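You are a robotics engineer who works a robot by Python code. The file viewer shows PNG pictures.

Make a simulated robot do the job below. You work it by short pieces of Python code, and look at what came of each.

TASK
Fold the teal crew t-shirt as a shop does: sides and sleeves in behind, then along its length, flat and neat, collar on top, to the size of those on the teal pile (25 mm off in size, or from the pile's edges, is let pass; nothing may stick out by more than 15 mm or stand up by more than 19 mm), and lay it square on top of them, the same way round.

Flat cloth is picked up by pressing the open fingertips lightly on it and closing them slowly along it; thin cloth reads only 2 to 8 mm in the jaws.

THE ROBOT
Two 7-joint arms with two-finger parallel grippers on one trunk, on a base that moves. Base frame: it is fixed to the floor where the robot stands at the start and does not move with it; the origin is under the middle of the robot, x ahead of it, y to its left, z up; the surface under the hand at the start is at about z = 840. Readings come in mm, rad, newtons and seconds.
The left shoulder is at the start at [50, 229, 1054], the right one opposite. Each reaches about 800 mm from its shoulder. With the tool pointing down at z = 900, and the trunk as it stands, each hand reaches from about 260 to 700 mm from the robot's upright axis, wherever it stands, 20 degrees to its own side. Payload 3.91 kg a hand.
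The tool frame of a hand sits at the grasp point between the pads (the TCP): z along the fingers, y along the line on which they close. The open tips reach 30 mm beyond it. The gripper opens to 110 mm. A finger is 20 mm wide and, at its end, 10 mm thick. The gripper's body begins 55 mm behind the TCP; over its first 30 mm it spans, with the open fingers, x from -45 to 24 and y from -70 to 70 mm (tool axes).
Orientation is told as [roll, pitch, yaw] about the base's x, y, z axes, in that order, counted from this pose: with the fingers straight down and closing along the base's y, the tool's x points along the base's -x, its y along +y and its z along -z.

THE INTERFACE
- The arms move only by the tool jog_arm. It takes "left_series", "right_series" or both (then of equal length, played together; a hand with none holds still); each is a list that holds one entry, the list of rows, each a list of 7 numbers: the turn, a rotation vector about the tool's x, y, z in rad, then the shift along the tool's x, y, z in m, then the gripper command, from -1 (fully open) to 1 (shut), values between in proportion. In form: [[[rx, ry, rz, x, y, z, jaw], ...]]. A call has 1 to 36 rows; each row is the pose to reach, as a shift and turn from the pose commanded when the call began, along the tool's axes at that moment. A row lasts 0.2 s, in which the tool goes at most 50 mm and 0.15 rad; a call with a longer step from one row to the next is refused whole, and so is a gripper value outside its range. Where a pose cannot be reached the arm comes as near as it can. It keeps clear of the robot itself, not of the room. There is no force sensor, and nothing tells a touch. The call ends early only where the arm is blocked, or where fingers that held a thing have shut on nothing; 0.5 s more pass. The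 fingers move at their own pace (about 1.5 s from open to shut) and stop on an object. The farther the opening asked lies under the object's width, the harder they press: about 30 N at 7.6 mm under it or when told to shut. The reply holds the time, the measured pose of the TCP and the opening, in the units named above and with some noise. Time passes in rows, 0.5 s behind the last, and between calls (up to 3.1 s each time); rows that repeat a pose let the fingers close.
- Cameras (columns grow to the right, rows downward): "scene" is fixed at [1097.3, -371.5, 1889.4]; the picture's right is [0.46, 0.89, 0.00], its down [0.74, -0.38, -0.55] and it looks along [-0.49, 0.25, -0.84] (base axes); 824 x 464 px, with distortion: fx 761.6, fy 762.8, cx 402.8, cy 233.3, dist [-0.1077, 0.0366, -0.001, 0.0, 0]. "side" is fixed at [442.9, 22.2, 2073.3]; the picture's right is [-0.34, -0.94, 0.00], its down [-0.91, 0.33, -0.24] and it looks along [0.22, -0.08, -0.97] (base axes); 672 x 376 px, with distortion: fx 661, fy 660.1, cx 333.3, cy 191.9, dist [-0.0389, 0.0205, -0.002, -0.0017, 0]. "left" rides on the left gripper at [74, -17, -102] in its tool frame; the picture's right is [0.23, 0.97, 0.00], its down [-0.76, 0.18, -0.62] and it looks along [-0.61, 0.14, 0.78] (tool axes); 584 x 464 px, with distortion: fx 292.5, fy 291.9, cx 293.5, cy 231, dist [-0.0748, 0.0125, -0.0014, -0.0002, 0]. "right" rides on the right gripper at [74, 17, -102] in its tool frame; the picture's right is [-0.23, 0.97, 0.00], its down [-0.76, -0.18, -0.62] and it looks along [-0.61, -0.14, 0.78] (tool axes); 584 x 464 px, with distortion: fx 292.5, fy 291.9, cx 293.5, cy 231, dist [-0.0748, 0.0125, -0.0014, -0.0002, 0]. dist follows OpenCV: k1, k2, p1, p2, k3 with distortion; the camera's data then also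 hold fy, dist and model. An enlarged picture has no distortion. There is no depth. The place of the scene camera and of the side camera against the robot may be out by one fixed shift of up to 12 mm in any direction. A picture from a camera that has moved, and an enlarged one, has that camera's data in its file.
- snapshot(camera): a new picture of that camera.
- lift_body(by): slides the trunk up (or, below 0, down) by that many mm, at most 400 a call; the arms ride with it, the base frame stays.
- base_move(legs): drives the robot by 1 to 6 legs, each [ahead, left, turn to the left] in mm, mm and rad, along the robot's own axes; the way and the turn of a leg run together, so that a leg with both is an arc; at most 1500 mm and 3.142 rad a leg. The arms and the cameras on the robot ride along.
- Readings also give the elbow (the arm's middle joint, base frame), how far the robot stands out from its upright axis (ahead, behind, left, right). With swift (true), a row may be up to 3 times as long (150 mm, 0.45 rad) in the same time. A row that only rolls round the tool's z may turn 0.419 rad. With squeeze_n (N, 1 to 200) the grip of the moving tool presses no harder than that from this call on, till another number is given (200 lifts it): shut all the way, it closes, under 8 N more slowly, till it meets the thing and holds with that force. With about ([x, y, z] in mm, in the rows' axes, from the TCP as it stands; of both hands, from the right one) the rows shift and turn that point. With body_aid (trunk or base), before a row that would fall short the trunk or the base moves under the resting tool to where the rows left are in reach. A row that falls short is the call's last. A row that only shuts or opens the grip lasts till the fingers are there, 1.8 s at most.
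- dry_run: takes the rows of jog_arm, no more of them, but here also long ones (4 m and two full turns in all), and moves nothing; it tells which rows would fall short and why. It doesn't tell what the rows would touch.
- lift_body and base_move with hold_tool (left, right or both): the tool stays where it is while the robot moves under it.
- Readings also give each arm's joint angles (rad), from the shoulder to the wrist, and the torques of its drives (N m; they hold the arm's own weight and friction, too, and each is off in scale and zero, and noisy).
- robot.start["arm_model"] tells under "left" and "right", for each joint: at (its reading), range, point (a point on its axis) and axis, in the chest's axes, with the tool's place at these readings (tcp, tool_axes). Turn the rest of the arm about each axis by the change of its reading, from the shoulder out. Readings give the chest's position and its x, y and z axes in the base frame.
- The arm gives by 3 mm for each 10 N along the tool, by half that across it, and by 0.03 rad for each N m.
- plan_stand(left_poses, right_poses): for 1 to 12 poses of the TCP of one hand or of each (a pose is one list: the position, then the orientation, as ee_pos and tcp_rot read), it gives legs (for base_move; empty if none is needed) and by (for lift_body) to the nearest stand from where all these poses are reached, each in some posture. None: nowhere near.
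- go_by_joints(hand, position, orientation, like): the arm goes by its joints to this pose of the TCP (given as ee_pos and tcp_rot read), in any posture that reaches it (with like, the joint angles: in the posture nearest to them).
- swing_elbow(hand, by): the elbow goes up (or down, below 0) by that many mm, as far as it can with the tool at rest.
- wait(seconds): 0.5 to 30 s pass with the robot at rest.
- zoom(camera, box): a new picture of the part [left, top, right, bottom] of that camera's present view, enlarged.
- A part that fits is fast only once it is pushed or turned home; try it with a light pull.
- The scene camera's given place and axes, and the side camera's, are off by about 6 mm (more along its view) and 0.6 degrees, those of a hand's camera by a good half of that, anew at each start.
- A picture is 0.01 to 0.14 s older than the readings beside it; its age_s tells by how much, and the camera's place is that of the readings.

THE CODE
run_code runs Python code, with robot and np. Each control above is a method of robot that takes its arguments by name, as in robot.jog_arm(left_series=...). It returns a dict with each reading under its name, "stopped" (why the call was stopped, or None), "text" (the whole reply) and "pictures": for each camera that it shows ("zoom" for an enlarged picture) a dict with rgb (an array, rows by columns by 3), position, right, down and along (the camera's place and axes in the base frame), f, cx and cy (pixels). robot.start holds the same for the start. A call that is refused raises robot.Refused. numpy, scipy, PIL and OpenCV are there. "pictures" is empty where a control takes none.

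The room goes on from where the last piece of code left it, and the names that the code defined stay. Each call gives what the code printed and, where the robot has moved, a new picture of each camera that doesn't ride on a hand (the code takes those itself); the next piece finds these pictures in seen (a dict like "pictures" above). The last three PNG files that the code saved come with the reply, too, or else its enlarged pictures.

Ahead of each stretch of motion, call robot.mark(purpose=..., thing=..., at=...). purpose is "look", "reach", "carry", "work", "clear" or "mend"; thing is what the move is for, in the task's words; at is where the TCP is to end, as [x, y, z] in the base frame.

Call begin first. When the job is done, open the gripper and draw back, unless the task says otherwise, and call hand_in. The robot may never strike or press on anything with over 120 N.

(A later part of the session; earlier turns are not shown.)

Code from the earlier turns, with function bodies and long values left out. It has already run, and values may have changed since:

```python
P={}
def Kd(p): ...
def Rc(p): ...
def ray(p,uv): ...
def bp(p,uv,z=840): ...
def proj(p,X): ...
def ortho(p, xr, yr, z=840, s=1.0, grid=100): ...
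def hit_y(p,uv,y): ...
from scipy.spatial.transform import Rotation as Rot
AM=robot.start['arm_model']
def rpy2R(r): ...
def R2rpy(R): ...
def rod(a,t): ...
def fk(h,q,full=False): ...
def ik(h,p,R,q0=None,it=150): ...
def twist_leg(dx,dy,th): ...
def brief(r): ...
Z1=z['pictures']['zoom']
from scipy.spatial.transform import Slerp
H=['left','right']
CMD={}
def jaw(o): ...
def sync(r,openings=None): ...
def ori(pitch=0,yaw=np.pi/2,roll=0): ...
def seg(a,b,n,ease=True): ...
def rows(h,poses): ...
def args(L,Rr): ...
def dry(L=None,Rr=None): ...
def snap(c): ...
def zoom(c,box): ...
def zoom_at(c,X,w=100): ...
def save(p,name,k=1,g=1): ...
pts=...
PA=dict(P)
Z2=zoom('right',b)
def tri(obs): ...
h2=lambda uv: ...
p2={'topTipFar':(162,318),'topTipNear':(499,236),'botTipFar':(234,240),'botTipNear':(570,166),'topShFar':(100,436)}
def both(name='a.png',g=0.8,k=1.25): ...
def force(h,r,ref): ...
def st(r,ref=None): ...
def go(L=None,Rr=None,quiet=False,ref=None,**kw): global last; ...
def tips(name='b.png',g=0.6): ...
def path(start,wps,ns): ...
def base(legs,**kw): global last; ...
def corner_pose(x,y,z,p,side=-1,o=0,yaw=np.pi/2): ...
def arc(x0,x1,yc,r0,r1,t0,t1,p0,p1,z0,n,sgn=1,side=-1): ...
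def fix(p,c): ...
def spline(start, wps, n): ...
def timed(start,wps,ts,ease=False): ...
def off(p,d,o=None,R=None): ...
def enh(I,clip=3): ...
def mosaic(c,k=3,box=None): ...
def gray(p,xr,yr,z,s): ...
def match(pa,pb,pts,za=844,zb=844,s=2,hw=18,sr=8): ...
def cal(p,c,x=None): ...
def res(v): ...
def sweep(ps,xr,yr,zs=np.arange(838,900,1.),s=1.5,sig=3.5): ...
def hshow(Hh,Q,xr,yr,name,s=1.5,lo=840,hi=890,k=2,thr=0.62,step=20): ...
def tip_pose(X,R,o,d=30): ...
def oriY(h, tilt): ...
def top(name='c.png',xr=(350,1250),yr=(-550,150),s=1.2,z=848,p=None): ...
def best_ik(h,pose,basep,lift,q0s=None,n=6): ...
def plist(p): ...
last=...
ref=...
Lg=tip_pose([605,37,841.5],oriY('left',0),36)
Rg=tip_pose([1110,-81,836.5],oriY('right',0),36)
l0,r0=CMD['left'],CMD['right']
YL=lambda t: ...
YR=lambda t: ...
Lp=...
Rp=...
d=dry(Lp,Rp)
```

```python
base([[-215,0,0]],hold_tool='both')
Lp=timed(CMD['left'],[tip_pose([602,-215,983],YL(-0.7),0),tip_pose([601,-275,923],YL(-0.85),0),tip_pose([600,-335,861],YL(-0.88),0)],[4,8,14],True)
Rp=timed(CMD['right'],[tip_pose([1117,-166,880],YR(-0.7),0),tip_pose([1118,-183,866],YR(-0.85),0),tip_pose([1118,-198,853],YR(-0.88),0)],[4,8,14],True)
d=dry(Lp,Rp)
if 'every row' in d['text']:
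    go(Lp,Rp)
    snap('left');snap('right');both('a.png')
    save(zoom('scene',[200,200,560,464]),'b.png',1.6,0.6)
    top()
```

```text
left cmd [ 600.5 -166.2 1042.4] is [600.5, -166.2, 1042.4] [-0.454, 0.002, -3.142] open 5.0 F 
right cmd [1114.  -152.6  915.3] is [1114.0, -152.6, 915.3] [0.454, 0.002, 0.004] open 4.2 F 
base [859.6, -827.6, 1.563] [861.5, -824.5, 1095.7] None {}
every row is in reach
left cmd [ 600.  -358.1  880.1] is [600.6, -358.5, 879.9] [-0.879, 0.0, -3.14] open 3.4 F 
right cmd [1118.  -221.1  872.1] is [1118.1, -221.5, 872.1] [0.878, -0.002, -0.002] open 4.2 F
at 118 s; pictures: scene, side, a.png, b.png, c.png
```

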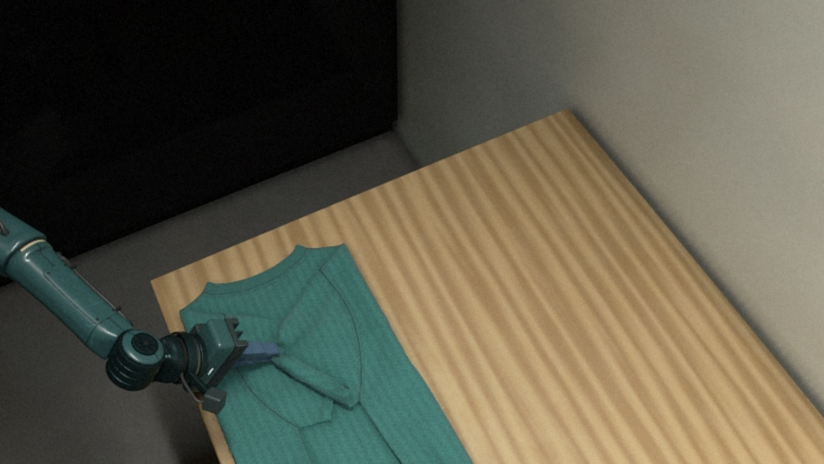

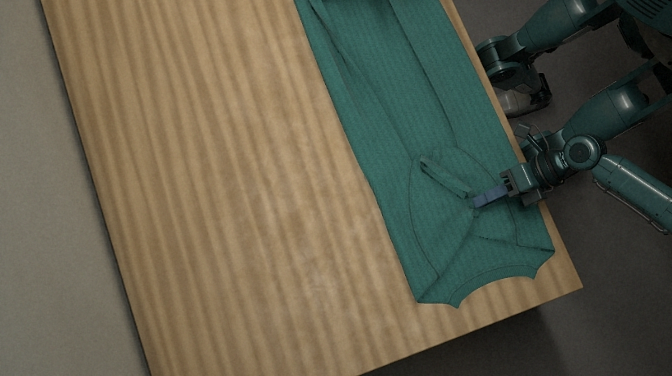

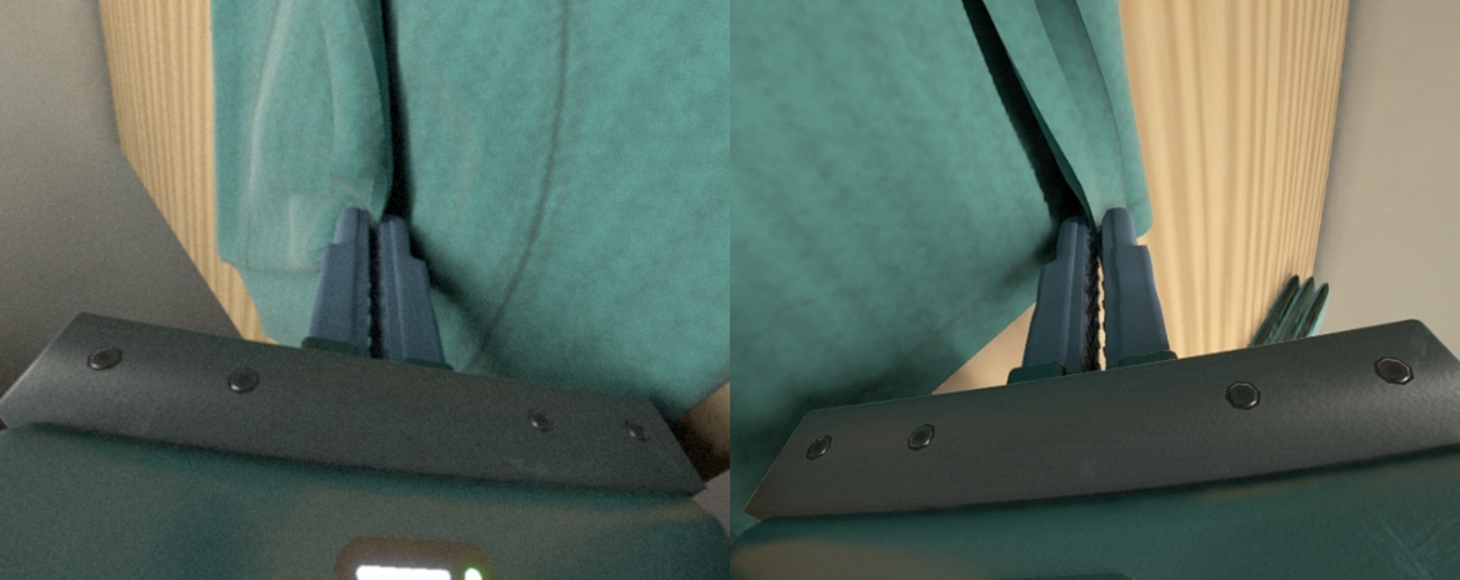

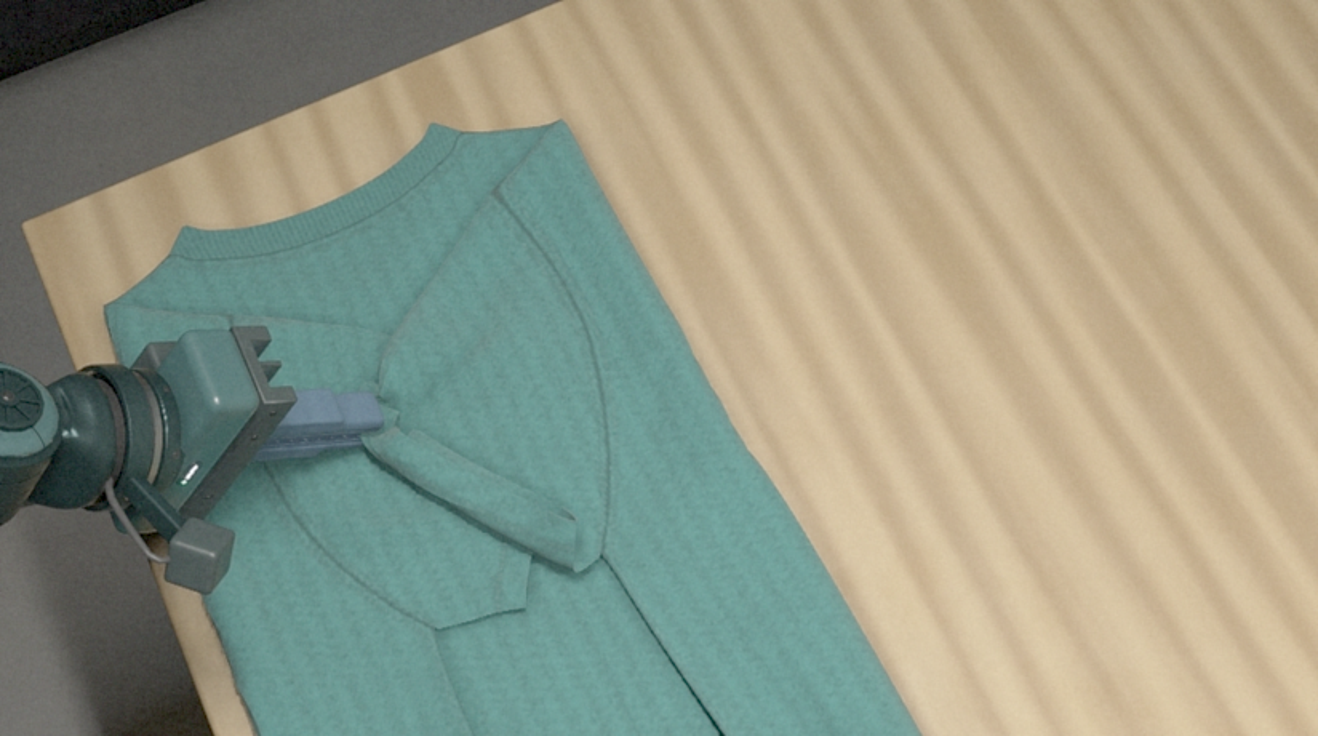

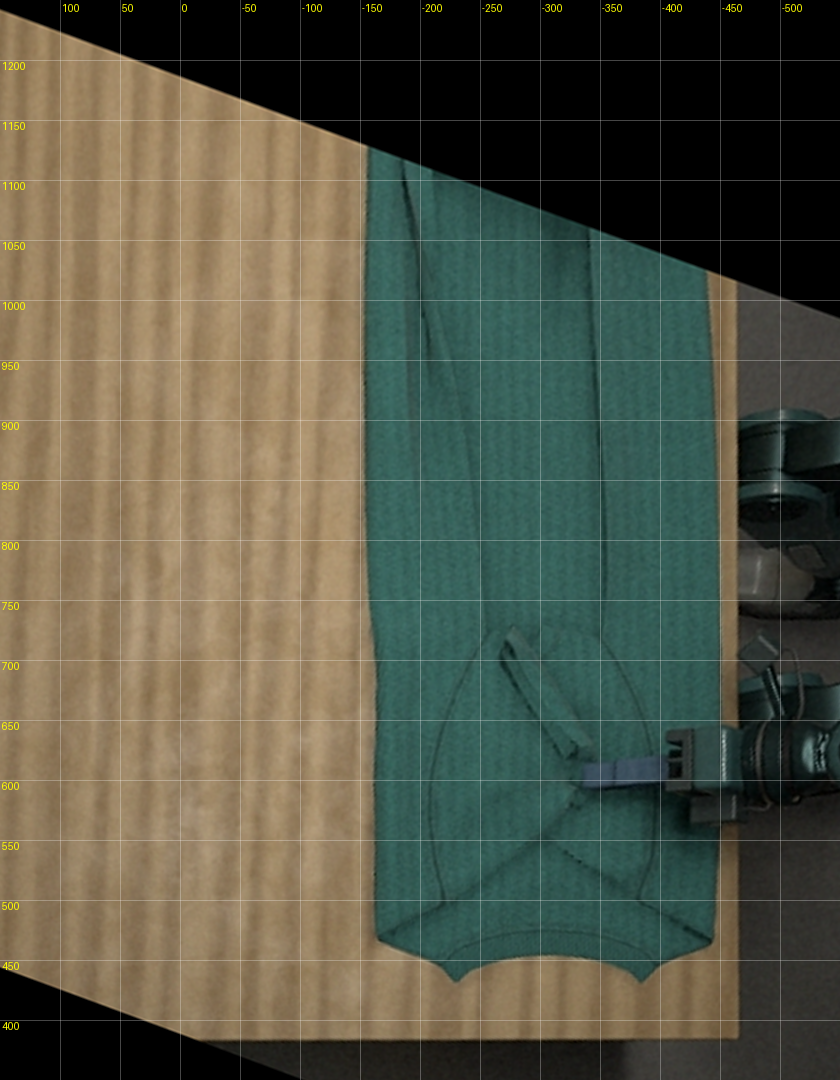

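```python
l0,r0=CMD['left'],CMD['right']
go(seg(l0,off(l0,[0,-13,-2]),3),seg(r0,off(r0,[3,-7,0]),3))
robot.mark(purpose='clear',thing='teal crew t-shirt: far flap',at=[600,-430,950])
l0,r0=CMD['left'],CMD['right']
Lp=timed(l0,[off(l0,[0,5,7],22),off(l0,[0,-32,14],28),off(l0,[0,-50,75],36,YL(-0.3))],[3,6,11])
Rp=timed(r0,[off(r0,[0,5,7],22),off(r0,[0,-32,14],28),off(r0,[-20,-45,75],36,YR(-0.3))],[3,6,11])
d=dry(Lp,Rp)
if 'every row' in d['text']:
    go(Lp,Rp)
    snap('left');snap('right');both('a.png')
    M4={c:cal(mosaic(c,k,b),c) for c,k,b in [('scene',3,[120,200,600,464]),('side',3,[220,0,600,330]),('left',2,[0,0,584,400]),('right',2,[0,0,584,400])]}
    xr,yr=(430,920),(-470,-130)
    Hh,Q=sweep([M4['scene'],M4['side']],xr,yr); hshow(Hh,Q,xr,yr,'b.png',k=1.6)
    enh(ortho(M4['side'],(400,1150),(-500,-100),z=848,s=1.6,grid=50),2).save('c.png')
```

```text
left cmd [ 600.  -371.1  878.1] is [600.4, -370.4, 878.3] [-0.881, -0.002, -3.14] open 3.4 F 
right cmd [1121.  -228.1  872.1] is [1120.9, -228.2, 872.2] [0.878, -0.002, -0.002] open 4.2 F 
every row is in reach
left cmd [ 600.  -421.1  953.1] is [600.5, -421.4, 953.8] [-0.3, 0.002, -3.138] open 36.3 F 
right cmd [1101.  -273.1  947.1] is [1100.8, -272.9, 946.9] [0.295, 0.004, -0.001] open 36.2 F
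at 122 s; pictures: scene, side, a.png, b.png, c.png
```

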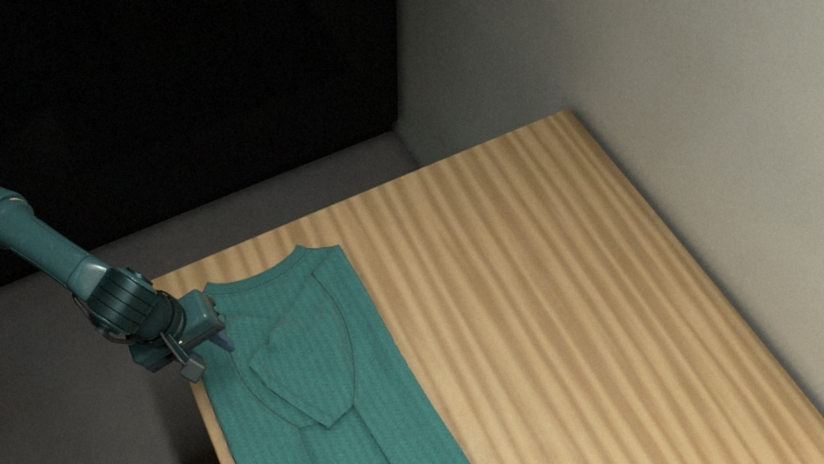

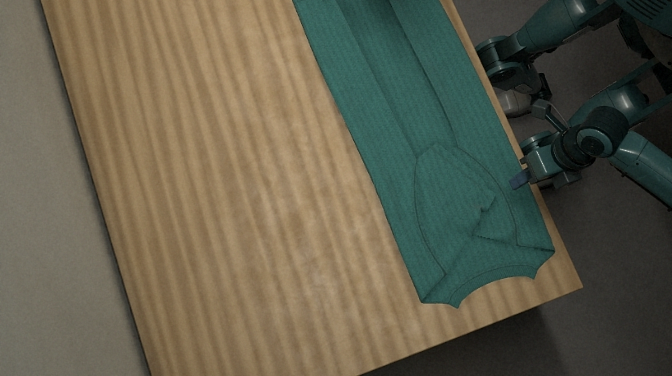

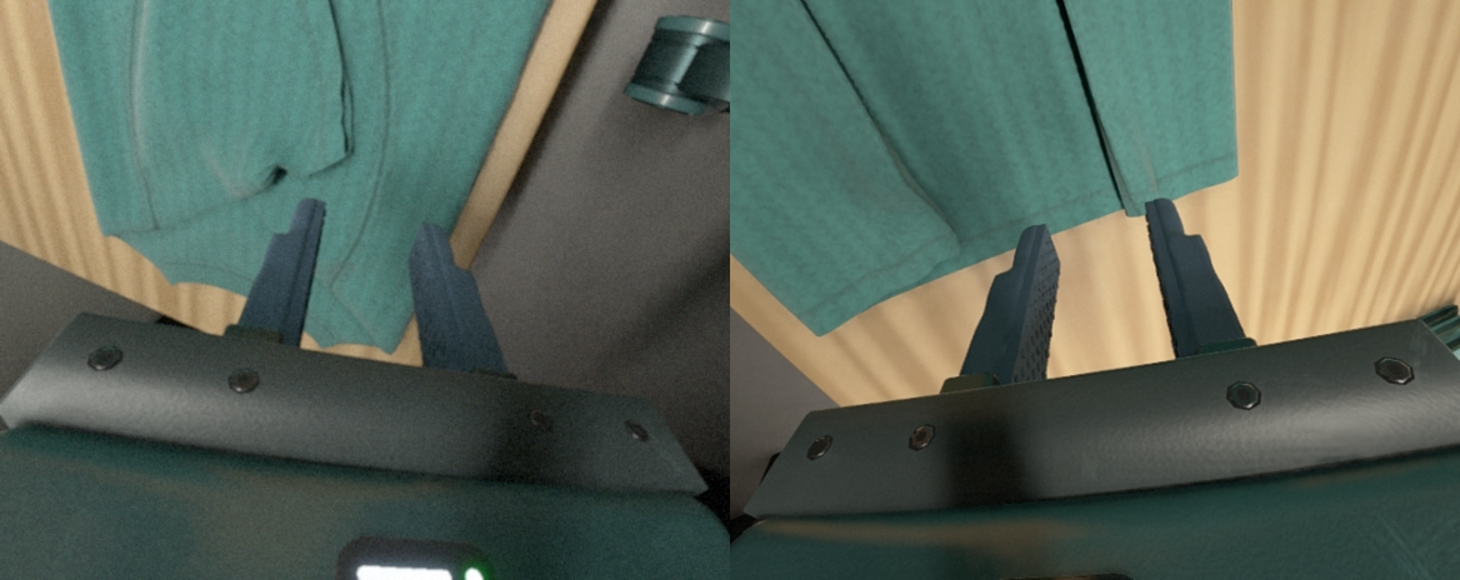

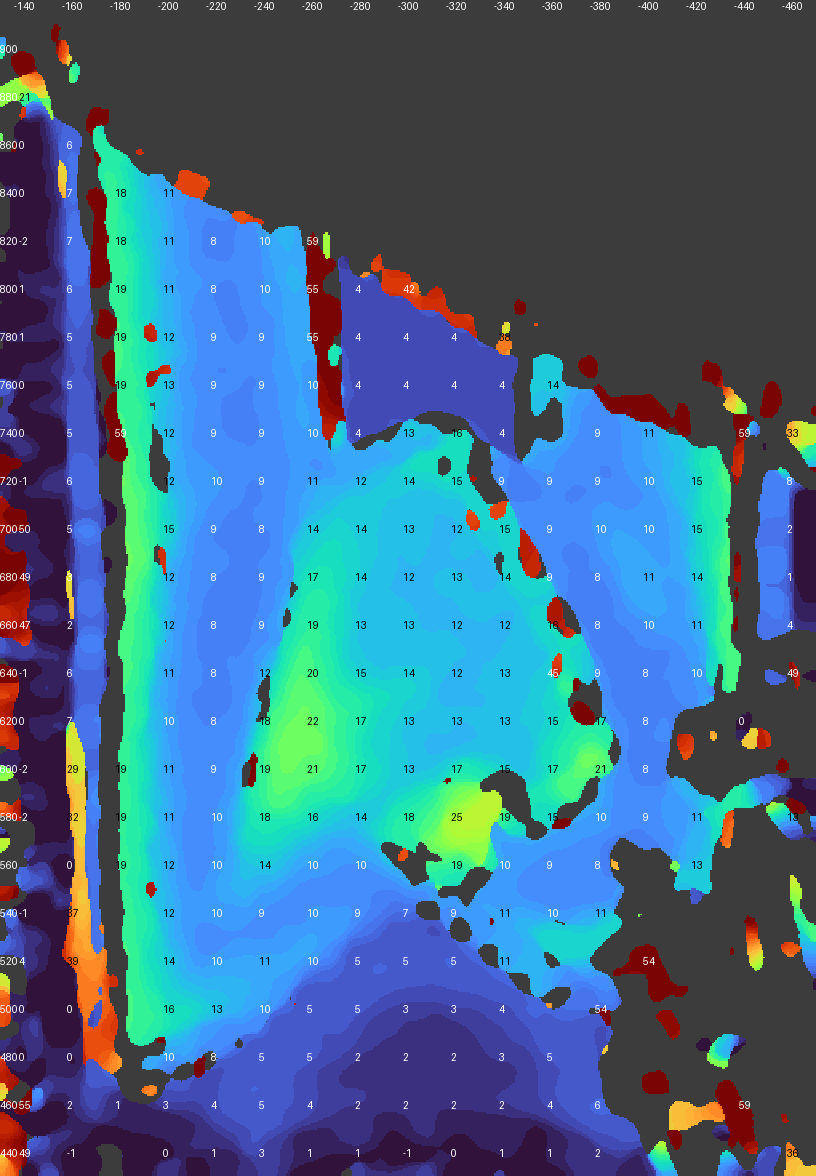

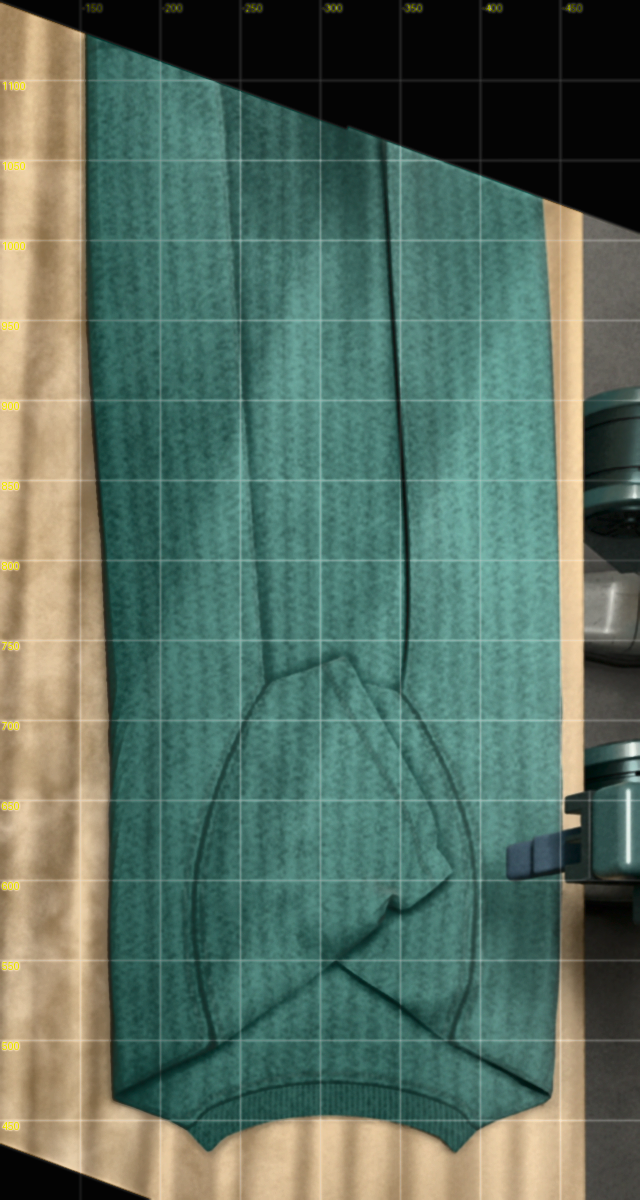

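```python
c1,c2=cal(Z1,'right'),cal(Z2,'right')
for k in p2: print(k,tri([(c1,h2(pts[k])),(c2,h2(p2[k]))]))
for z in (885,892,900):
    print(z,'top corners',bp(c2,[h2((100,436)),h2((625,781)),h2((716,297))],z).round(0)[:,:2].tolist(),bp(c1,[h2((1015,758))],z).round(0)[0,:2])
print('bottom',bp(c2,[h2((570,166)),h2((234,240)),h2((800,243))],846).round(0).tolist(),bp(c1,[h2((1033,705))],848).round(0))
enh(ortho(M4['right'],(1020,1180),(-470,-120),z=848,s=3.5,grid=20),2).save('a.png')
def segd(a,b,c,d):
    s=np.linspace(0,1,9)[:,None]; A=a+(b-a)*s; B=c+(d-c)*s
    return np.linalg.norm(A[:,None]-B[None],axis=2).min()
def caps(h,q):
    T,R,p,ax=fk(h,q,True); sg=-1 if h=='left' else 1
    return [(p[1],p[3],58),(p[3],p[5],46),(p[5],T-100*R[:,2],48),(T-75*R[:,2]-45*R[:,1]-8*R[:,0],T-75*R[:,2]+45*R[:,1]-8*R[:,0],38),(T+R@[74,17*sg,-102],T+R@[40,10*sg,-140],26),(T-50*R[:,2],T+25*R[:,2],16)]
def clear(ql,qr):
    L,Rr=caps('left',ql),caps('right',qr)
    aa=min(segd(a[0],a[1],b[0],b[1])-a[2]-b[2] for a in L for b in Rr)
    tt=min(segd(a[0],a[1],np.array([10,0,100.]),np.array([0,0,-200.]))-a[2]-165 for a in L[1:]+Rr[1:])
    return aa,tt
def simulate(stages,q0=None,verbose=True):
    q={h:np.array(last[h+'_joint angles']) if q0 is None else q0[h] for h in H}; out=[]
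    for name,bl,Lp,Rp in stages:
        worst=[0,0,1e9,1e9,9,9]
        for i,(l,r) in enumerate(zip(Lp,Rp)):
            b=bl[i] if isinstance(bl,list) else bl
            for k,(h,p) in enumerate((('left',l),('right',r))):
                q[h],e=best_ik(h,p,b[:3],b[3],q[h]); worst[k]=max(worst[k],e)
                lo,hi=np.array(AM[h]['range']).T; worst[4+k]=min(worst[4+k],np.minimum(q[h]-lo,hi-q[h]).min())
            aa,tt=clear(q['left'],q['right']); worst[2]=min(worst[2],aa); worst[3]=min(worst[3],tt)
        out.append(worst)
        if verbose: print('  ',name,'err %.3f %.3f arm-arm %.0f torso %.0f margin %.2f %.2f'%tuple(worst),q['left'].round(1).tolist(),q['right'].round(1).tolist())
    return q,out
def oriX(yaw,tilt): return Rot.from_euler('y',-tilt).as_matrix()@ori(0,yaw)   # tilt>0: fingers point toward +x
print(oriX(np.pi/2,0.5)[:,2],last['left_joint angles'],last['right_joint angles'])
```

```text
topTipFar (array([1629.7, -183.2,  876. ]), [0.9, 0.9])
topTipNear (array([1478.2, -186.7,  877. ]), [0.5, 0.5])
botTipFar (array([1618.7, -186.5,  837.4]), [0.7, 0.7])
botTipNear (array([1473.3, -181.4,  830.8]), [0.4, 0.4])
topShFar (array([1689.8, -146.9,  891.5]), [0.6, 0.6])
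885 top corners [[1701.0, -143.0], [1705.0, 177.0], [1416.0, -147.0]] [1418.  177.]
892 top corners [[1689.0, -148.0], [1694.0, 166.0], [1410.0, -152.0]] [1413.  169.]
900 top corners [[1676.0, -154.0], [1681.0, 153.0], [1402.0, -158.0]] [1408.  159.]
bottom [[1460.0, -190.0, 846.0], [1608.0, -192.0, 846.0], [1400.0, -135.0, 846.0]] [[1416.  179.  848.]]
[ 0.47942554  0.         -0.87758256] [1.901, 1.211, -1.787, 2.251, -1.682, 1.419, -0.508] [1.822, 0.787, -1.82, 1.616, -1.613, 1.288, -0.74]
at 122 s; pictures: a.png
```

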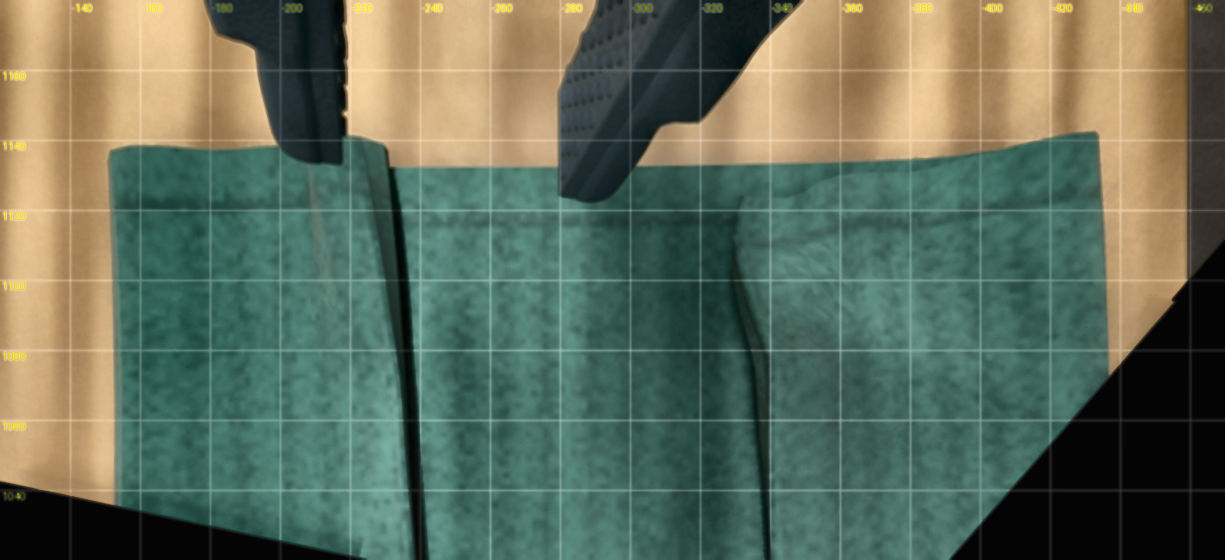

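```python
def hemfold(yl,yr_,YLw,YRw,te=0.8):
    f=lambda y,yaw:[tip_pose([1108,y,900],oriX(yaw,0),40),tip_pose([1108,y,843],oriX(yaw,0),40),tip_pose([1000,y,945],oriX(yaw,0.1),0),tip_pose([805,y,1120],oriX(yaw,0.4),0),tip_pose([660,y,1000],oriX(yaw,te-.1),0),tip_pose([520,y,865],oriX(yaw,te),0)]
    return f(yl,YLw),f(yr_,YRw)
def dense(W,n=4):
    o=[W[0]]
    for a,b in zip(W,W[1:]): o+=seg(a,b,n,False)
    return o
def yawpath(h,y0,y1,p0,p1,n=10): return [[p0+(p1-p0)*s,ori(0,y0+(y1-y0)*s),40] for s in np.linspace(0,1,n)]
pi=np.pi
for lift in (120,200):
  for YLw,YRw in ((1.5*pi,-.5*pi),(.5*pi,-.5*pi),(1.5*pi,.5*pi)):
    for A,B in (((800,-700,0.85),(420,-700,0.85)),((860,-680,1.05),(420,-680,0.9))):
        Lw,Rw=hemfold(-183,-405,YLw,YRw)
        dth=A[2]-1.563
        pre=('pre',(*A,lift),yawpath('left',pi+dth,YLw,np.array([900,-200,1050.]),Lw[0][0]),yawpath('right',dth,YRw,np.array([1200,-450,1050.]),Rw[0][0]))
        bl=[(*(np.array(A)+(np.array(B)-A)*s),lift) for s in np.linspace(0,1,6)]
        print(lift,round(YLw/pi,1),round(YRw/pi,1),A,B)
        simulate([pre,('up',(*A,lift),dense(Lw[:4]),dense(Rw[:4])),('base',bl,[Lw[3]]*6,[Rw[3]]*6),('down',(*B,lift),dense(Lw[3:]),dense(Rw[3:]))])
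```

```text
120 1.5 -0.5 (800, -700, 0.85) (420, -700, 0.85)
   pre err 0.000 0.000 arm-arm 67 torso 185 margin 0.43 0.48 [1.6, 0.2, -1.9, 1.0, -1.3, 1.3, 1.4] [1.7, 0.3, -1.9, 1.7, -1.5, 1.3, 0.6]
   up err 0.001 0.297 arm-arm 65 torso 11 margin 0.43 0.03 [2.2, 1.5, -1.7, 2.0, -1.2, 1.6, 1.3] [2.6, -0.4, -1.7, 1.4, -0.8, 1.5, 1.1]
   base err 0.001 0.297 arm-arm 65 torso 11 margin 0.43 0.03 [1.9, 0.2, -1.8, 0.9, -1.2, 1.3, 1.4] [2.2, 0.3, -1.8, 1.6, -1.4, 1.7, 0.5]
   down err 0.001 0.223 arm-arm 75 torso 49 margin 0.53 0.03 [1.5, 1.4, -2.0, 2.0, -1.4, 0.3, 1.0] [1.3, -0.4, -1.9, 1.6, -2.0, 2.0, 1.3]
120 1.5 -0.5 (860, -680, 1.05) (420, -680, 0.9)
   pre err 0.000 0.000 arm-arm 67 torso 130 margin 0.45 0.37 [1.6, 0.1, -1.9, 1.1, -1.4, 1.3, 1.4] [1.7, 0.5, -1.9, 2.1, -1.6, 1.3, 1.0]
   up err 0.001 0.278 arm-arm 54 torso 24 margin 0.48 0.03 [2.2, 1.3, -1.7, 2.0, -1.1, 1.5, 1.2] [2.2, -0.4, -1.4, 1.5, -1.1, 1.8, 1.4]
   base err 0.001 0.278 arm-arm 54 torso 27 margin 0.48 0.03 [1.9, 0.2, -1.7, 0.9, -1.2, 1.3, 1.4] [2.0, 0.5, -1.6, 1.8, -1.5, 1.9, 0.6]
   down err 0.001 0.182 arm-arm 75 torso 42 margin 0.50 0.03 [1.5, 1.3, -2.1, 2.0, -1.5, 0.3, 1.2] [1.4, -0.4, -1.9, 1.6, -1.9, 2.0, 1.4]
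120 0.5 -0.5 (800, -700, 0.85) (420, -700, 0.85)
   pre err 0.000 0.000 arm-arm 22 torso 185 margin 0.43 0.48 [1.6, 0.3, -1.8, 1.0, -1.5, 1.4, -1.7] [1.7, 0.3, -1.9, 1.7, -1.5, 1.3, 0.6]
   up err 0.001 0.297 arm-arm 22 torso 11 margin 0.41 0.03 [2.0, 1.5, -1.6, 2.0, -1.2, 1.6, -1.8] [2.6, -0.4, -1.7, 1.4, -0.8, 1.5, 1.1]
   base err 0.001 0.297 arm-arm 22 torso 11 margin 0.41 0.03 [1.9, 0.2, -1.6, 0.9, -1.3, 1.4, -1.8] [2.2, 0.3, -1.8, 1.6, -1.4, 1.7, 0.5]
   down err 0.001 0.223 arm-arm 22 torso 49 margin 0.54 0.03 [1.3, 1.4, -1.8, 2.0, -1.4, 0.4, -2.1] [1.3, -0.4, -1.9, 1.6, -2.0, 2.0, 1.3]
120 0.5 -0.5 (860, -680, 1.05) (420, -680, 0.9)
   pre err 0.000 0.000 arm-arm 22 torso 130 margin 0.45 0.37 [1.6, 0.1, -1.8, 1.1, -1.5, 1.4, -1.7] [1.7, 0.5, -1.9, 2.1, -1.6, 1.3, 1.0]
   up err 0.001 0.278 arm-arm 22 torso 24 margin 0.44 0.03 [2.0, 1.3, -1.5, 2.0, -1.2, 1.6, -1.9] [2.2, -0.4, -1.4, 1.5, -1.1, 1.8, 1.4]
   base err 0.001 0.278 arm-arm 22 torso 27 margin 0.44 0.03 [1.9, 0.2, -1.6, 0.9, -1.3, 1.4, -1.7] [2.0, 0.5, -1.6, 1.8, -1.5, 1.9, 0.6]
   down err 0.001 0.182 arm-arm 22 torso 42 margin 0.50 0.03 [1.3, 1.3, -1.8, 2.0, -1.5, 0.4, -2.0] [1.4, -0.4, -1.9, 1.6, -1.9, 2.0, 1.4]
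120 1.5 0.5 (800, -700, 0.85) (420, -700, 0.85)
   pre err 0.000 0.000 arm-arm 88 torso 166 margin 0.43 0.48 [1.6, 0.2, -1.9, 1.0, -1.3, 1.3, 1.4] [1.6, 0.4, -1.8, 1.7, -1.6, 1.4, -2.5]
   up err 0.001 0.297 arm-arm 65 torso 10 margin 0.43 0.03 [2.2, 1.5, -1.7, 2.0, -1.2, 1.6, 1.3] [2.6, -0.4, -1.7, 1.4, -0.8, 1.4, -2.1]
   base err 0.001 0.297 arm-arm 65 torso 10 margin 0.43 0.03 [1.9, 0.2, -1.8, 0.9, -1.2, 1.3, 1.4] [2.2, 0.3, -1.8, 1.6, -1.4, 1.7, -2.6]
   down err 0.001 0.223 arm-arm 103 torso 21 margin 0.53 0.03 [1.5, 1.4, -2.0, 2.0, -1.4, 0.3, 1.0] [1.3, -0.4, -1.9, 1.6, -2.0, 2.0, -1.9]
120 1.5 0.5 (860, -680, 1.05) (420, -680, 0.9)
   pre err 0.000 0.000 arm-arm 91 torso 108 margin 0.45 0.37 [1.6, 0.1, -1.9, 1.1, -1.4, 1.3, 1.4] [1.6, 0.5, -1.8, 2.1, -1.6, 1.3, -2.1]
   up err 0.001 0.289 arm-arm 47 torso 5 margin 0.48 0.03 [2.2, 1.3, -1.7, 2.0, -1.1, 1.5, 1.2] [2.3, -0.4, -1.4, 1.5, -1.1, 1.8, -1.7]
   base err 0.001 0.289 arm-arm 54 torso 6 margin 0.48 0.03 [1.9, 0.2, -1.7, 0.9, -1.2, 1.3, 1.4] [2.0, 0.5, -1.7, 1.8, -1.5, 1.8, -2.6]
   down err 0.001 0.182 arm-arm 103 torso 6 margin 0.50 0.03 [1.5, 1.3, -2.1, 2.0, -1.5, 0.3, 1.2] [1.4, -0.4, -1.9, 1.6, -1.9, 2.0, -1.8]
200 1.5 -0.5 (800, -700, 0.85) (420, -700, 0.85)
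   pre err 0.000 0.000 arm-arm 67 torso 189 margin 0.59 0.62 [1.5, 0.2, -1.9, 0.9, -1.4, 1.2, 1.4] [1.5, 0.3, -1.9, 1.7, -1.7, 1.2, 0.7]
   up err 0.001 0.260 arm-arm 65 torso 38 margin 0.42 0.03 [2.0, 1.6, -1.8, 2.1, -1.3, 1.4, 1.3] [1.7, -0.4, -1.4, 1.7, -1.5, 2.0, 1.3]
   base err 0.001 0.260 arm-arm 65 torso 38 margin 0.42 0.03 [1.8, 0.3, -1.7, 1.0, -1.3, 1.2, 1.4] [1.7, 0.4, -1.5, 1.7, -1.7, 1.9, 0.6]
   down err 0.001 0.188 arm-arm 75 torso 34 margin 0.58 0.03 [1.1, 1.3, -1.9, 1.8, -1.2, 0.2, 0.7] [1.0, -0.4, -1.9, 1.4, -2.4, 2.0, 1.1]
200 1.5 -0.5 (860, -680, 1.05) (420, -680, 0.9)
   pre err 0.000 0.001 arm-arm 67 torso 133 margin 0.50 0.35 [1.5, 0.1, -1.9, 1.0, -1.5, 1.3, 1.4] [1.5, 0.5, -1.9, 2.0, -1.8, 1.2, 1.0]
   up err 0.001 0.268 arm-arm 64 torso 40 margin 0.44 0.03 [1.9, 1.4, -1.7, 2.1, -1.3, 1.4, 1.2] [1.7, -0.4, -1.4, 1.7, -1.5, 2.0, 1.5]
   base err 0.001 0.268 arm-arm 64 torso 40 margin 0.45 0.03 [1.8, 0.2, -1.7, 1.0, -1.3, 1.2, 1.5] [1.7, 0.5, -1.5, 1.9, -1.7, 1.9, 0.7]
   down err 0.001 0.152 arm-arm 75 torso 33 margin 0.56 0.03 [1.3, 1.2, -2.0, 1.8, -1.4, 0.1, 1.0] [1.1, -0.4, -2.0, 1.4, -2.3, 2.0, 1.3]
200 0.5 -0.5 (800, -700, 0.85) (420, -700, 0.85)
   pre err 0.000 0.000 arm-arm 22 torso 189 margin 0.59 0.62 [1.4, 0.2, -1.8, 0.9, -1.5, 1.3, -1.8] [1.5, 0.3, -1.9, 1.7, -1.7, 1.2, 0.7]
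   up err 0.001 0.260 arm-arm 22 torso 38 margin 0.42 0.03 [1.9, 1.6, -1.7, 2.1, -1.3, 1.4, -1.9] [1.7, -0.4, -1.4, 1.7, -1.5, 2.0, 1.3]
   base err 0.001 0.260 arm-arm 22 torso 38 margin 0.42 0.03 [1.8, 0.3, -1.7, 1.0, -1.3, 1.2, -1.7] [1.7, 0.4, -1.5, 1.7, -1.7, 1.9, 0.6]
   down err 0.001 0.188 arm-arm 22 torso 34 margin 0.61 0.03 [1.1, 1.3, -1.8, 1.8, -1.2, 0.2, -2.4] [1.0, -0.4, -1.9, 1.4, -2.4, 2.0, 1.1]
200 0.5 -0.5 (860, -680, 1.05) (420, -680, 0.9)
   pre err 0.000 0.001 arm-arm 22 torso 133 margin 0.50 0.35 [1.4, 0.1, -1.8, 1.0, -1.5, 1.3, -1.7] [1.5, 0.5, -1.9, 2.0, -1.8, 1.2, 1.0]
   up err 0.001 0.268 arm-arm 22 torso 40 margin 0.44 0.03 [1.9, 1.4, -1.7, 2.1, -1.3, 1.4, -2.0] [1.7, -0.4, -1.4, 1.7, -1.5, 2.0, 1.5]
   base err 0.001 0.268 arm-arm 22 torso 40 margin 0.45 0.03 [1.8, 0.2, -1.7, 1.0, -1.3, 1.2, -1.7] [1.7, 0.5, -1.5, 1.9, -1.7, 1.9, 0.7]
   down err 0.001 0.152 arm-arm 22 torso 33 margin 0.62 0.03 [1.2, 1.2, -1.9, 1.8, -1.4, 0.2, -2.2] [1.1, -0.4, -2.0, 1.4, -2.3, 2.0, 1.3]
200 1.5 0.5 (800, -700, 0.85) (420, -700, 0.85)
   pre err 0.000 0.000 arm-arm 88 torso 169 margin 0.59 0.51 [1.5, 0.2, -1.9, 0.9, -1.4, 1.2, 1.4] [1.5, 0.3, -1.9, 1.7, -1.7, 1.2, -2.5]
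   up err 0.001 0.260 arm-arm 70 torso 1 margin 0.42 0.03 [2.0, 1.6, -1.8, 2.1, -1.3, 1.4, 1.3] [1.7, -0.4, -1.4, 1.7, -1.5, 2.0, -1.8]
   base err 0.001 0.260 arm-arm 70 torso 1 margin 0.42 0.03 [1.8, 0.3, -1.7, 1.0, -1.3, 1.2, 1.4] [1.7, 0.4, -1.5, 1.7, -1.7, 1.9, -2.5]
   down err 0.001 0.188 arm-arm 124 torso 34 margin 0.58 0.03 [1.1, 1.3, -1.9, 1.8, -1.2, 0.2, 0.7] [1.0, -0.4, -1.9, 1.4, -2.4, 2.0, -2.0]
200 1.5 0.5 (860, -680, 1.05) (420, -680, 0.9)
   pre err 0.000 0.001 arm-arm 91 torso 111 margin 0.50 0.35 [1.5, 0.1, -1.9, 1.0, -1.5, 1.3, 1.4] [1.6, 0.5, -2.0, 2.0, -1.8, 1.2, -2.1]
   up err 0.001 0.386 arm-arm 44 torso 7 margin 0.44 0.03 [1.9, 1.4, -1.7, 2.1, -1.3, 1.4, 1.2] [2.3, -0.4, -1.7, 1.5, -1.0, 1.5, -1.6]
   base err 0.001 0.386 arm-arm 44 torso 6 margin 0.45 0.03 [1.8, 0.2, -1.7, 1.0, -1.3, 1.2, 1.5] [1.9, 0.5, -1.8, 1.9, -1.6, 1.7, -2.5]
   down err 0.001 0.152 arm-arm 125 torso 24 margin 0.56 0.03 [1.3, 1.2, -2.0, 1.8, -1.4, 0.1, 1.0] [1.1, -0.4, -2.0, 1.4, -2.3, 2.0, -1.9]
at 122 s; pictures: none, as the robot has not moved
```

```python
qL0=np.array([1.5,0.4,-1.9,1.2,-1.4,1.3,1.4]); qR0=np.array([1.6,0.3,-1.8,1.7,-1.6,1.3,0.6])
def span(th,yb,lift,z,tilt,YLw=1.5*pi,YRw=-.5*pi,yl=-183,yr_=-405,x0=330):
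    ok=[]
    for dirn in (1,-1):
        ql,qr=qL0.copy(),qR0.copy()
        for dx in np.arange(x0+190*np.sin(tilt),x0+dirn*600,dirn*25):
            ql,e1=best_ik('left',tip_pose([dx,yl,z],oriX(YLw,tilt),0),(0,yb,th),lift,ql)
            qr,e2=best_ik('right',tip_pose([dx,yr_,z],oriX(YRw,tilt),0),(0,yb,th),lift,qr)
            aa,tt=clear(ql,qr)
            if max(e1,e2)<3e-3 and aa>15 and tt>15: ok.append(int(dx))
            elif ok and (dirn==-1 or dx>max(ok)): break
    return (min(ok),max(ok)) if ok else None
for th,yb in ((0.7,-690),(0.85,-680),(1.05,-680),(1.05,-760),(1.3,-760)):
    for lift in (100,200):
        x0=(-290-yb)/np.tan(th)*0.8
        print(th,yb,lift,'grip',span(th,yb,lift,843,0,x0=x0),'top',span(th,yb,lift,1060,0,x0=x0),'top.3',span(th,yb,lift,1060,0.3,x0=x0),'end.6',span(th,yb,lift,865,0.6,x0=x0),'end.8',span(th,yb,lift,865,0.8,x0=x0))
```

```text
0.7 -690 100 grip (54, 404) top (54, 404) top.3 (111, 461) end.6 (187, 537) end.8 (241, 541)
0.7 -690 200 grip (29, 379) top (54, 404) top.3 (136, 486) end.6 (162, 487) end.8 (216, 516)
0.85 -680 100 grip (0, 374) top (0, 374) top.3 (55, 430) end.6 (156, 481) end.8 (185, 510)
0.85 -680 200 grip (0, 349) top (24, 374) top.3 (80, 430) end.6 (131, 456) end.8 (185, 485)
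1.05 -680 100 grip (-46, 303) top (-46, 303) top.3 (10, 385) end.6 (86, 436) end.8 (140, 465)
1.05 -680 200 grip (-71, 278) top (-46, 328) top.3 (35, 385) end.6 (86, 411) end.8 (140, 415)
1.05 -760 100 grip (-9, 240) top (-9, 240) top.3 (46, 296) end.6 (122, 372) end.8 (151, 401)
1.05 -760 200 grip (-9, 215) top (-9, 265) top.3 (46, 321) end.6 (97, 322) end.8 (151, 351)
1.3 -760 100 grip (-95, 154) top (-95, 154) top.3 (-39, 235) end.6 (36, 286) end.8 (90, 315)
1.3 -760 200 grip (-95, 129) top (-95, 179) top.3 (-39, 235) end.6 (36, 236) end.8 (90, 265)
at 122 s; pictures: none, as the robot has not moved
```

```python
zs=cal(zoom('side',[450,0,672,200]),'side'); save(zs,'a.png',1.8,0.55)
snap('left');snap('right');both('b.png',g=0.55)
print('toe/heel on floor',bp(cal(P['side'],'side'),[[497,100],[545,92]],40).round(0))
for uv in [(490,50),(600,112),(555,30)]:
    print(uv,[bp(cal(P['side'],'side'),[uv],z)[0].round(0).tolist() for z in (100,300,500,700)])
print('table leg',bp(cal(robot.start['pictures'].get('right',PA['right']),'right'),[[0,0]],0))
```

```text
toe/heel on floor [[1007. -776.   40.]
 [ 978. -938.   40.]]
(490, 50) [[1158.0, -801.0, 100.0], [1085.0, -719.0, 300.0], [1012.0, -636.0, 500.0], [939.0, -554.0, 700.0]]
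(600, 112) [[839.0, -1048.0, 100.0], [798.0, -940.0, 300.0], [757.0, -833.0, 500.0], [717.0, -725.0, 700.0]]
(555, 30) [[1150.0, -1033.0, 100.0], [1078.0, -927.0, 300.0], [1005.0, -821.0, 500.0], [933.0, -715.0, 700.0]]
table leg [[    3.00188145 -1182.84158858     0.        ]]
at 122 s; pictures: a.png, b.png
```

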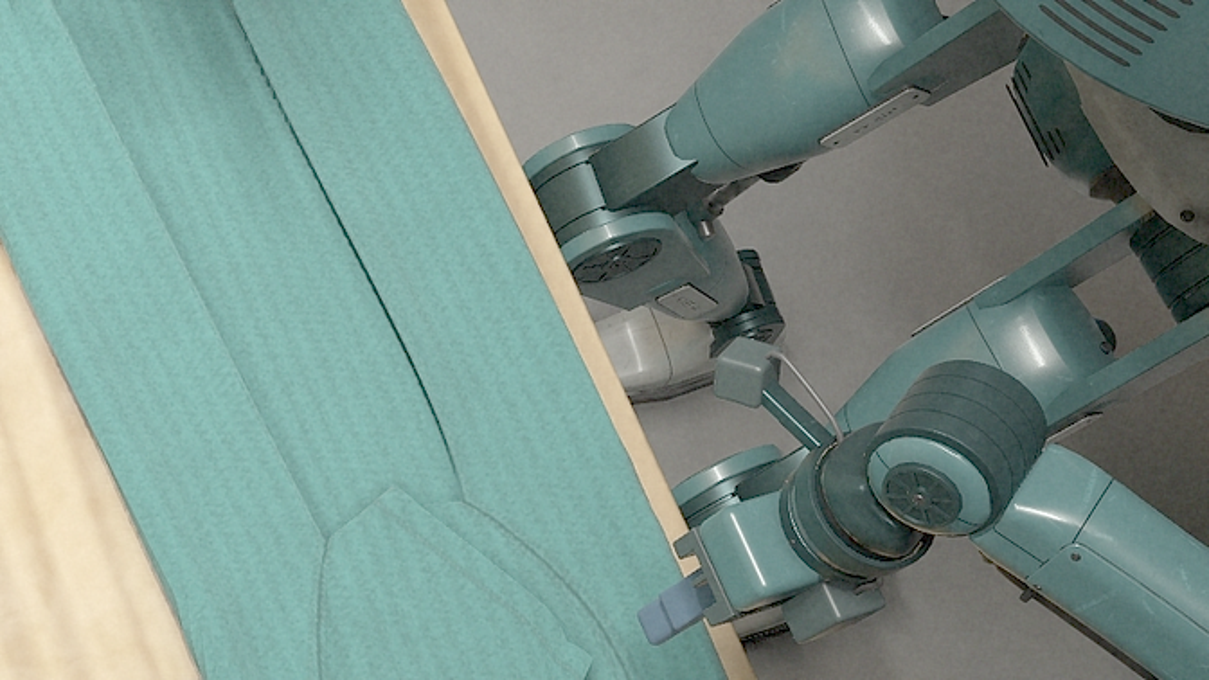

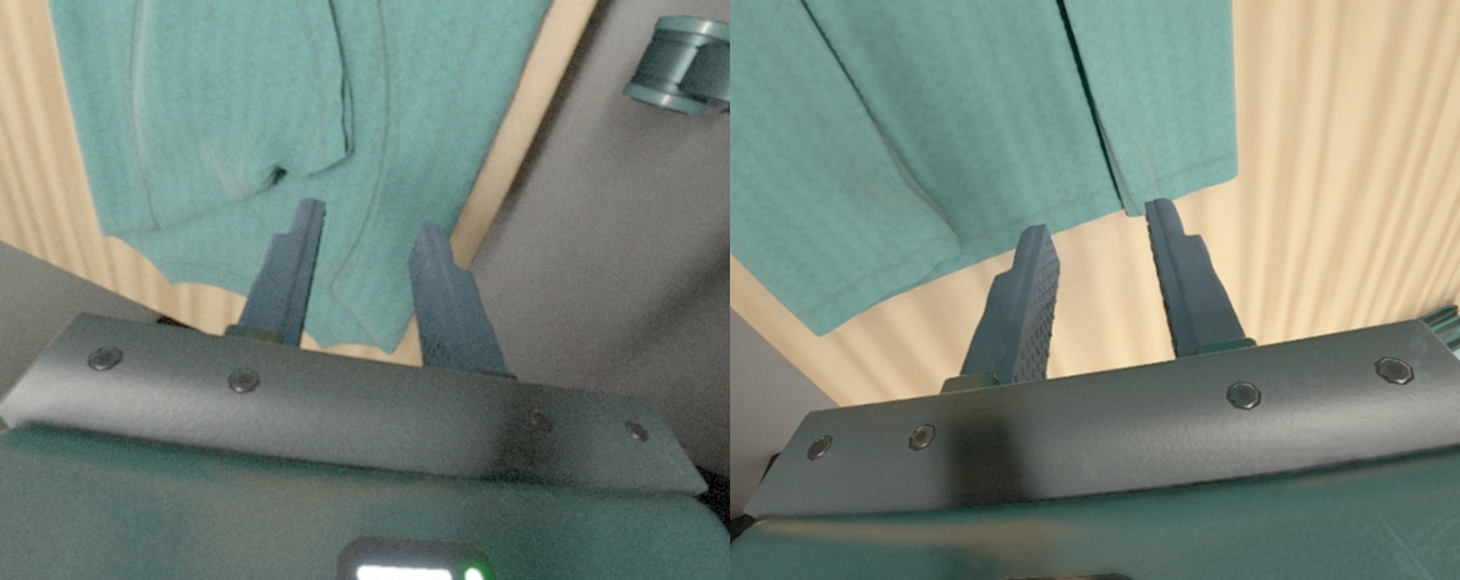

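```python
qL1=np.array([1.6,0.3,-1.8,1.7,-1.6,1.3,0.6]); qR1=np.array([1.5,0.4,-1.9,1.2,-1.4,1.3,-1.8])
def span2(th,yb,lift,z,tilt,YLw=1.5*pi,YRw=.5*pi,yl=-405,yr_=-183,x0=-250):
    ok=[]
    for dirn in (1,-1):
        ql,qr=qL1.copy(),qR1.copy()
        for dx in np.arange(x0+190*np.sin(tilt),x0+dirn*700,dirn*25):
            ql,e1=best_ik('left',tip_pose([dx,yl,z],oriX(YLw,tilt),0),(0,yb,th),lift,ql)
            qr,e2=best_ik('right',tip_pose([dx,yr_,z],oriX(YRw,tilt),0),(0,yb,th),lift,qr)
            aa,tt=clear(ql,qr)
            if max(e1,e2)<3e-3 and aa>10 and tt>15: ok.append(int(dx))
            elif ok and (dirn==1 or dx<min(ok)): break
    return (min(ok),max(ok)) if ok else None
for th,yb in ((1.85,-660),(2.0,-660),(2.15,-670),(2.3,-680)):
    for lift in (120,210):
        x0=(-290-yb)/np.tan(th)*0.8
        print(th,yb,lift,'grip',span2(th,yb,lift,843,0,x0=x0),'top',span2(th,yb,lift,1110,0,x0=x0),'top.3',span2(th,yb,lift,1110,0.3,x0=x0),'mid.6',span2(th,yb,lift,1000,0.6,x0=x0),'end.6',span2(th,yb,lift,865,0.6,x0=x0),'end.8',span2(th,yb,lift,865,0.8,x0=x0))
```

```text
1.85 -660 120 grip (-234, 115) top (-234, 115) top.3 (-178, 146) mid.6 (-127, 222) end.6 (-127, 247) end.8 (-73, 276)
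1.85 -660 210 grip (-209, 115) top (-259, 115) top.3 (-178, 171) mid.6 (-127, 222) end.6 (-102, 247) end.8 (-48, 276)
2.0 -660 120 grip (-285, 64) top (-285, 89) top.3 (-229, 95) mid.6 (-178, 196) end.6 (-178, 196) end.8 (-124, 250)
2.0 -660 210 grip (-260, 89) top (-310, 64) top.3 (-229, 120) mid.6 (-178, 196) end.6 (-128, 221) end.8 (-99, 250)
2.15 -670 120 grip (-323, 26) top (-323, 51) top.3 (-267, 82) mid.6 (-216, 133) end.6 (-216, 158) end.8 (-162, 212)
2.15 -670 210 grip (-298, 51) top (-348, 26) top.3 (-267, 82) mid.6 (-216, 158) end.6 (-166, 183) end.8 (-137, 212)
2.3 -680 120 grip (-378, -3) top (-353, -3) top.3 (-297, 52) mid.6 (-246, 103) end.6 (-246, 128) end.8 (-192, 157)
2.3 -680 210 grip (-328, -3) top (-378, -3) top.3 (-322, 52) mid.6 (-246, 103) end.6 (-196, 128) end.8 (-167, 157)
at 122 s; pictures: none, as the robot has not moved
```

```python
robot.mark(purpose='reach',thing='teal crew t-shirt: hem corners',at=[1108,-408,876])
def chest(r=None):
    r=r or last; a=np.array(r['chest axes']); return np.array([*r['chest position'][:2],np.arctan2(a[0][1],a[0][0])])
def leg_to(x,y,th):
    c=chest(); d=Rot.from_euler('z',-c[2]).as_matrix()[:2,:2]@(np.array([x,y])-c[:2]); return twist_leg(float(d[0]),float(d[1]),float(th-c[2]))
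r=robot.lift_body(by=80); sync(r); last=r
base([leg_to(1103,-678,2.15)])
XL=lambda t:oriX(1.5*pi,t); XR=lambda t:oriX(.5*pi,t)
Lh=tip_pose([1108,-407,885],XL(0),40); Rh=tip_pose([1108,-179,882],XR(0),40)
Lp=timed(CMD['left'],[tip_pose([1040,-415,950],Slerp([0,1],Rot.from_matrix([CMD['left'][1],XL(0)]))(0.85).as_matrix(),40),Lh],[12,18],True)
Rp=timed(CMD['right'],[tip_pose([1100,-165,930],XR(0),40),Rh],[11,18],True)
d=dry(Lp+seg(Lh,off(Lh,[0,0,-42]),2),Rp+seg(Rh,off(Rh,[0,0,-42]),2))
snap('left');snap('right');both('a.png')
```

```text
left cmd [ 661.5 -489.5 1033.1] is [661.5, -489.5, 1033.1] [-0.302, 0.002, -2.546] open 36.3 F 
right cmd [ 994.9  -87.8 1026.9] is [994.9, -87.8, 1026.9] [0.298, 0.004, 0.588] open 36.2 F 
base [1106.5, -679.1, 2.153] [1103.2, -678.9, 1174.4] None {}
every row is in reach
at 127 s; pictures: scene, side, a.png
```

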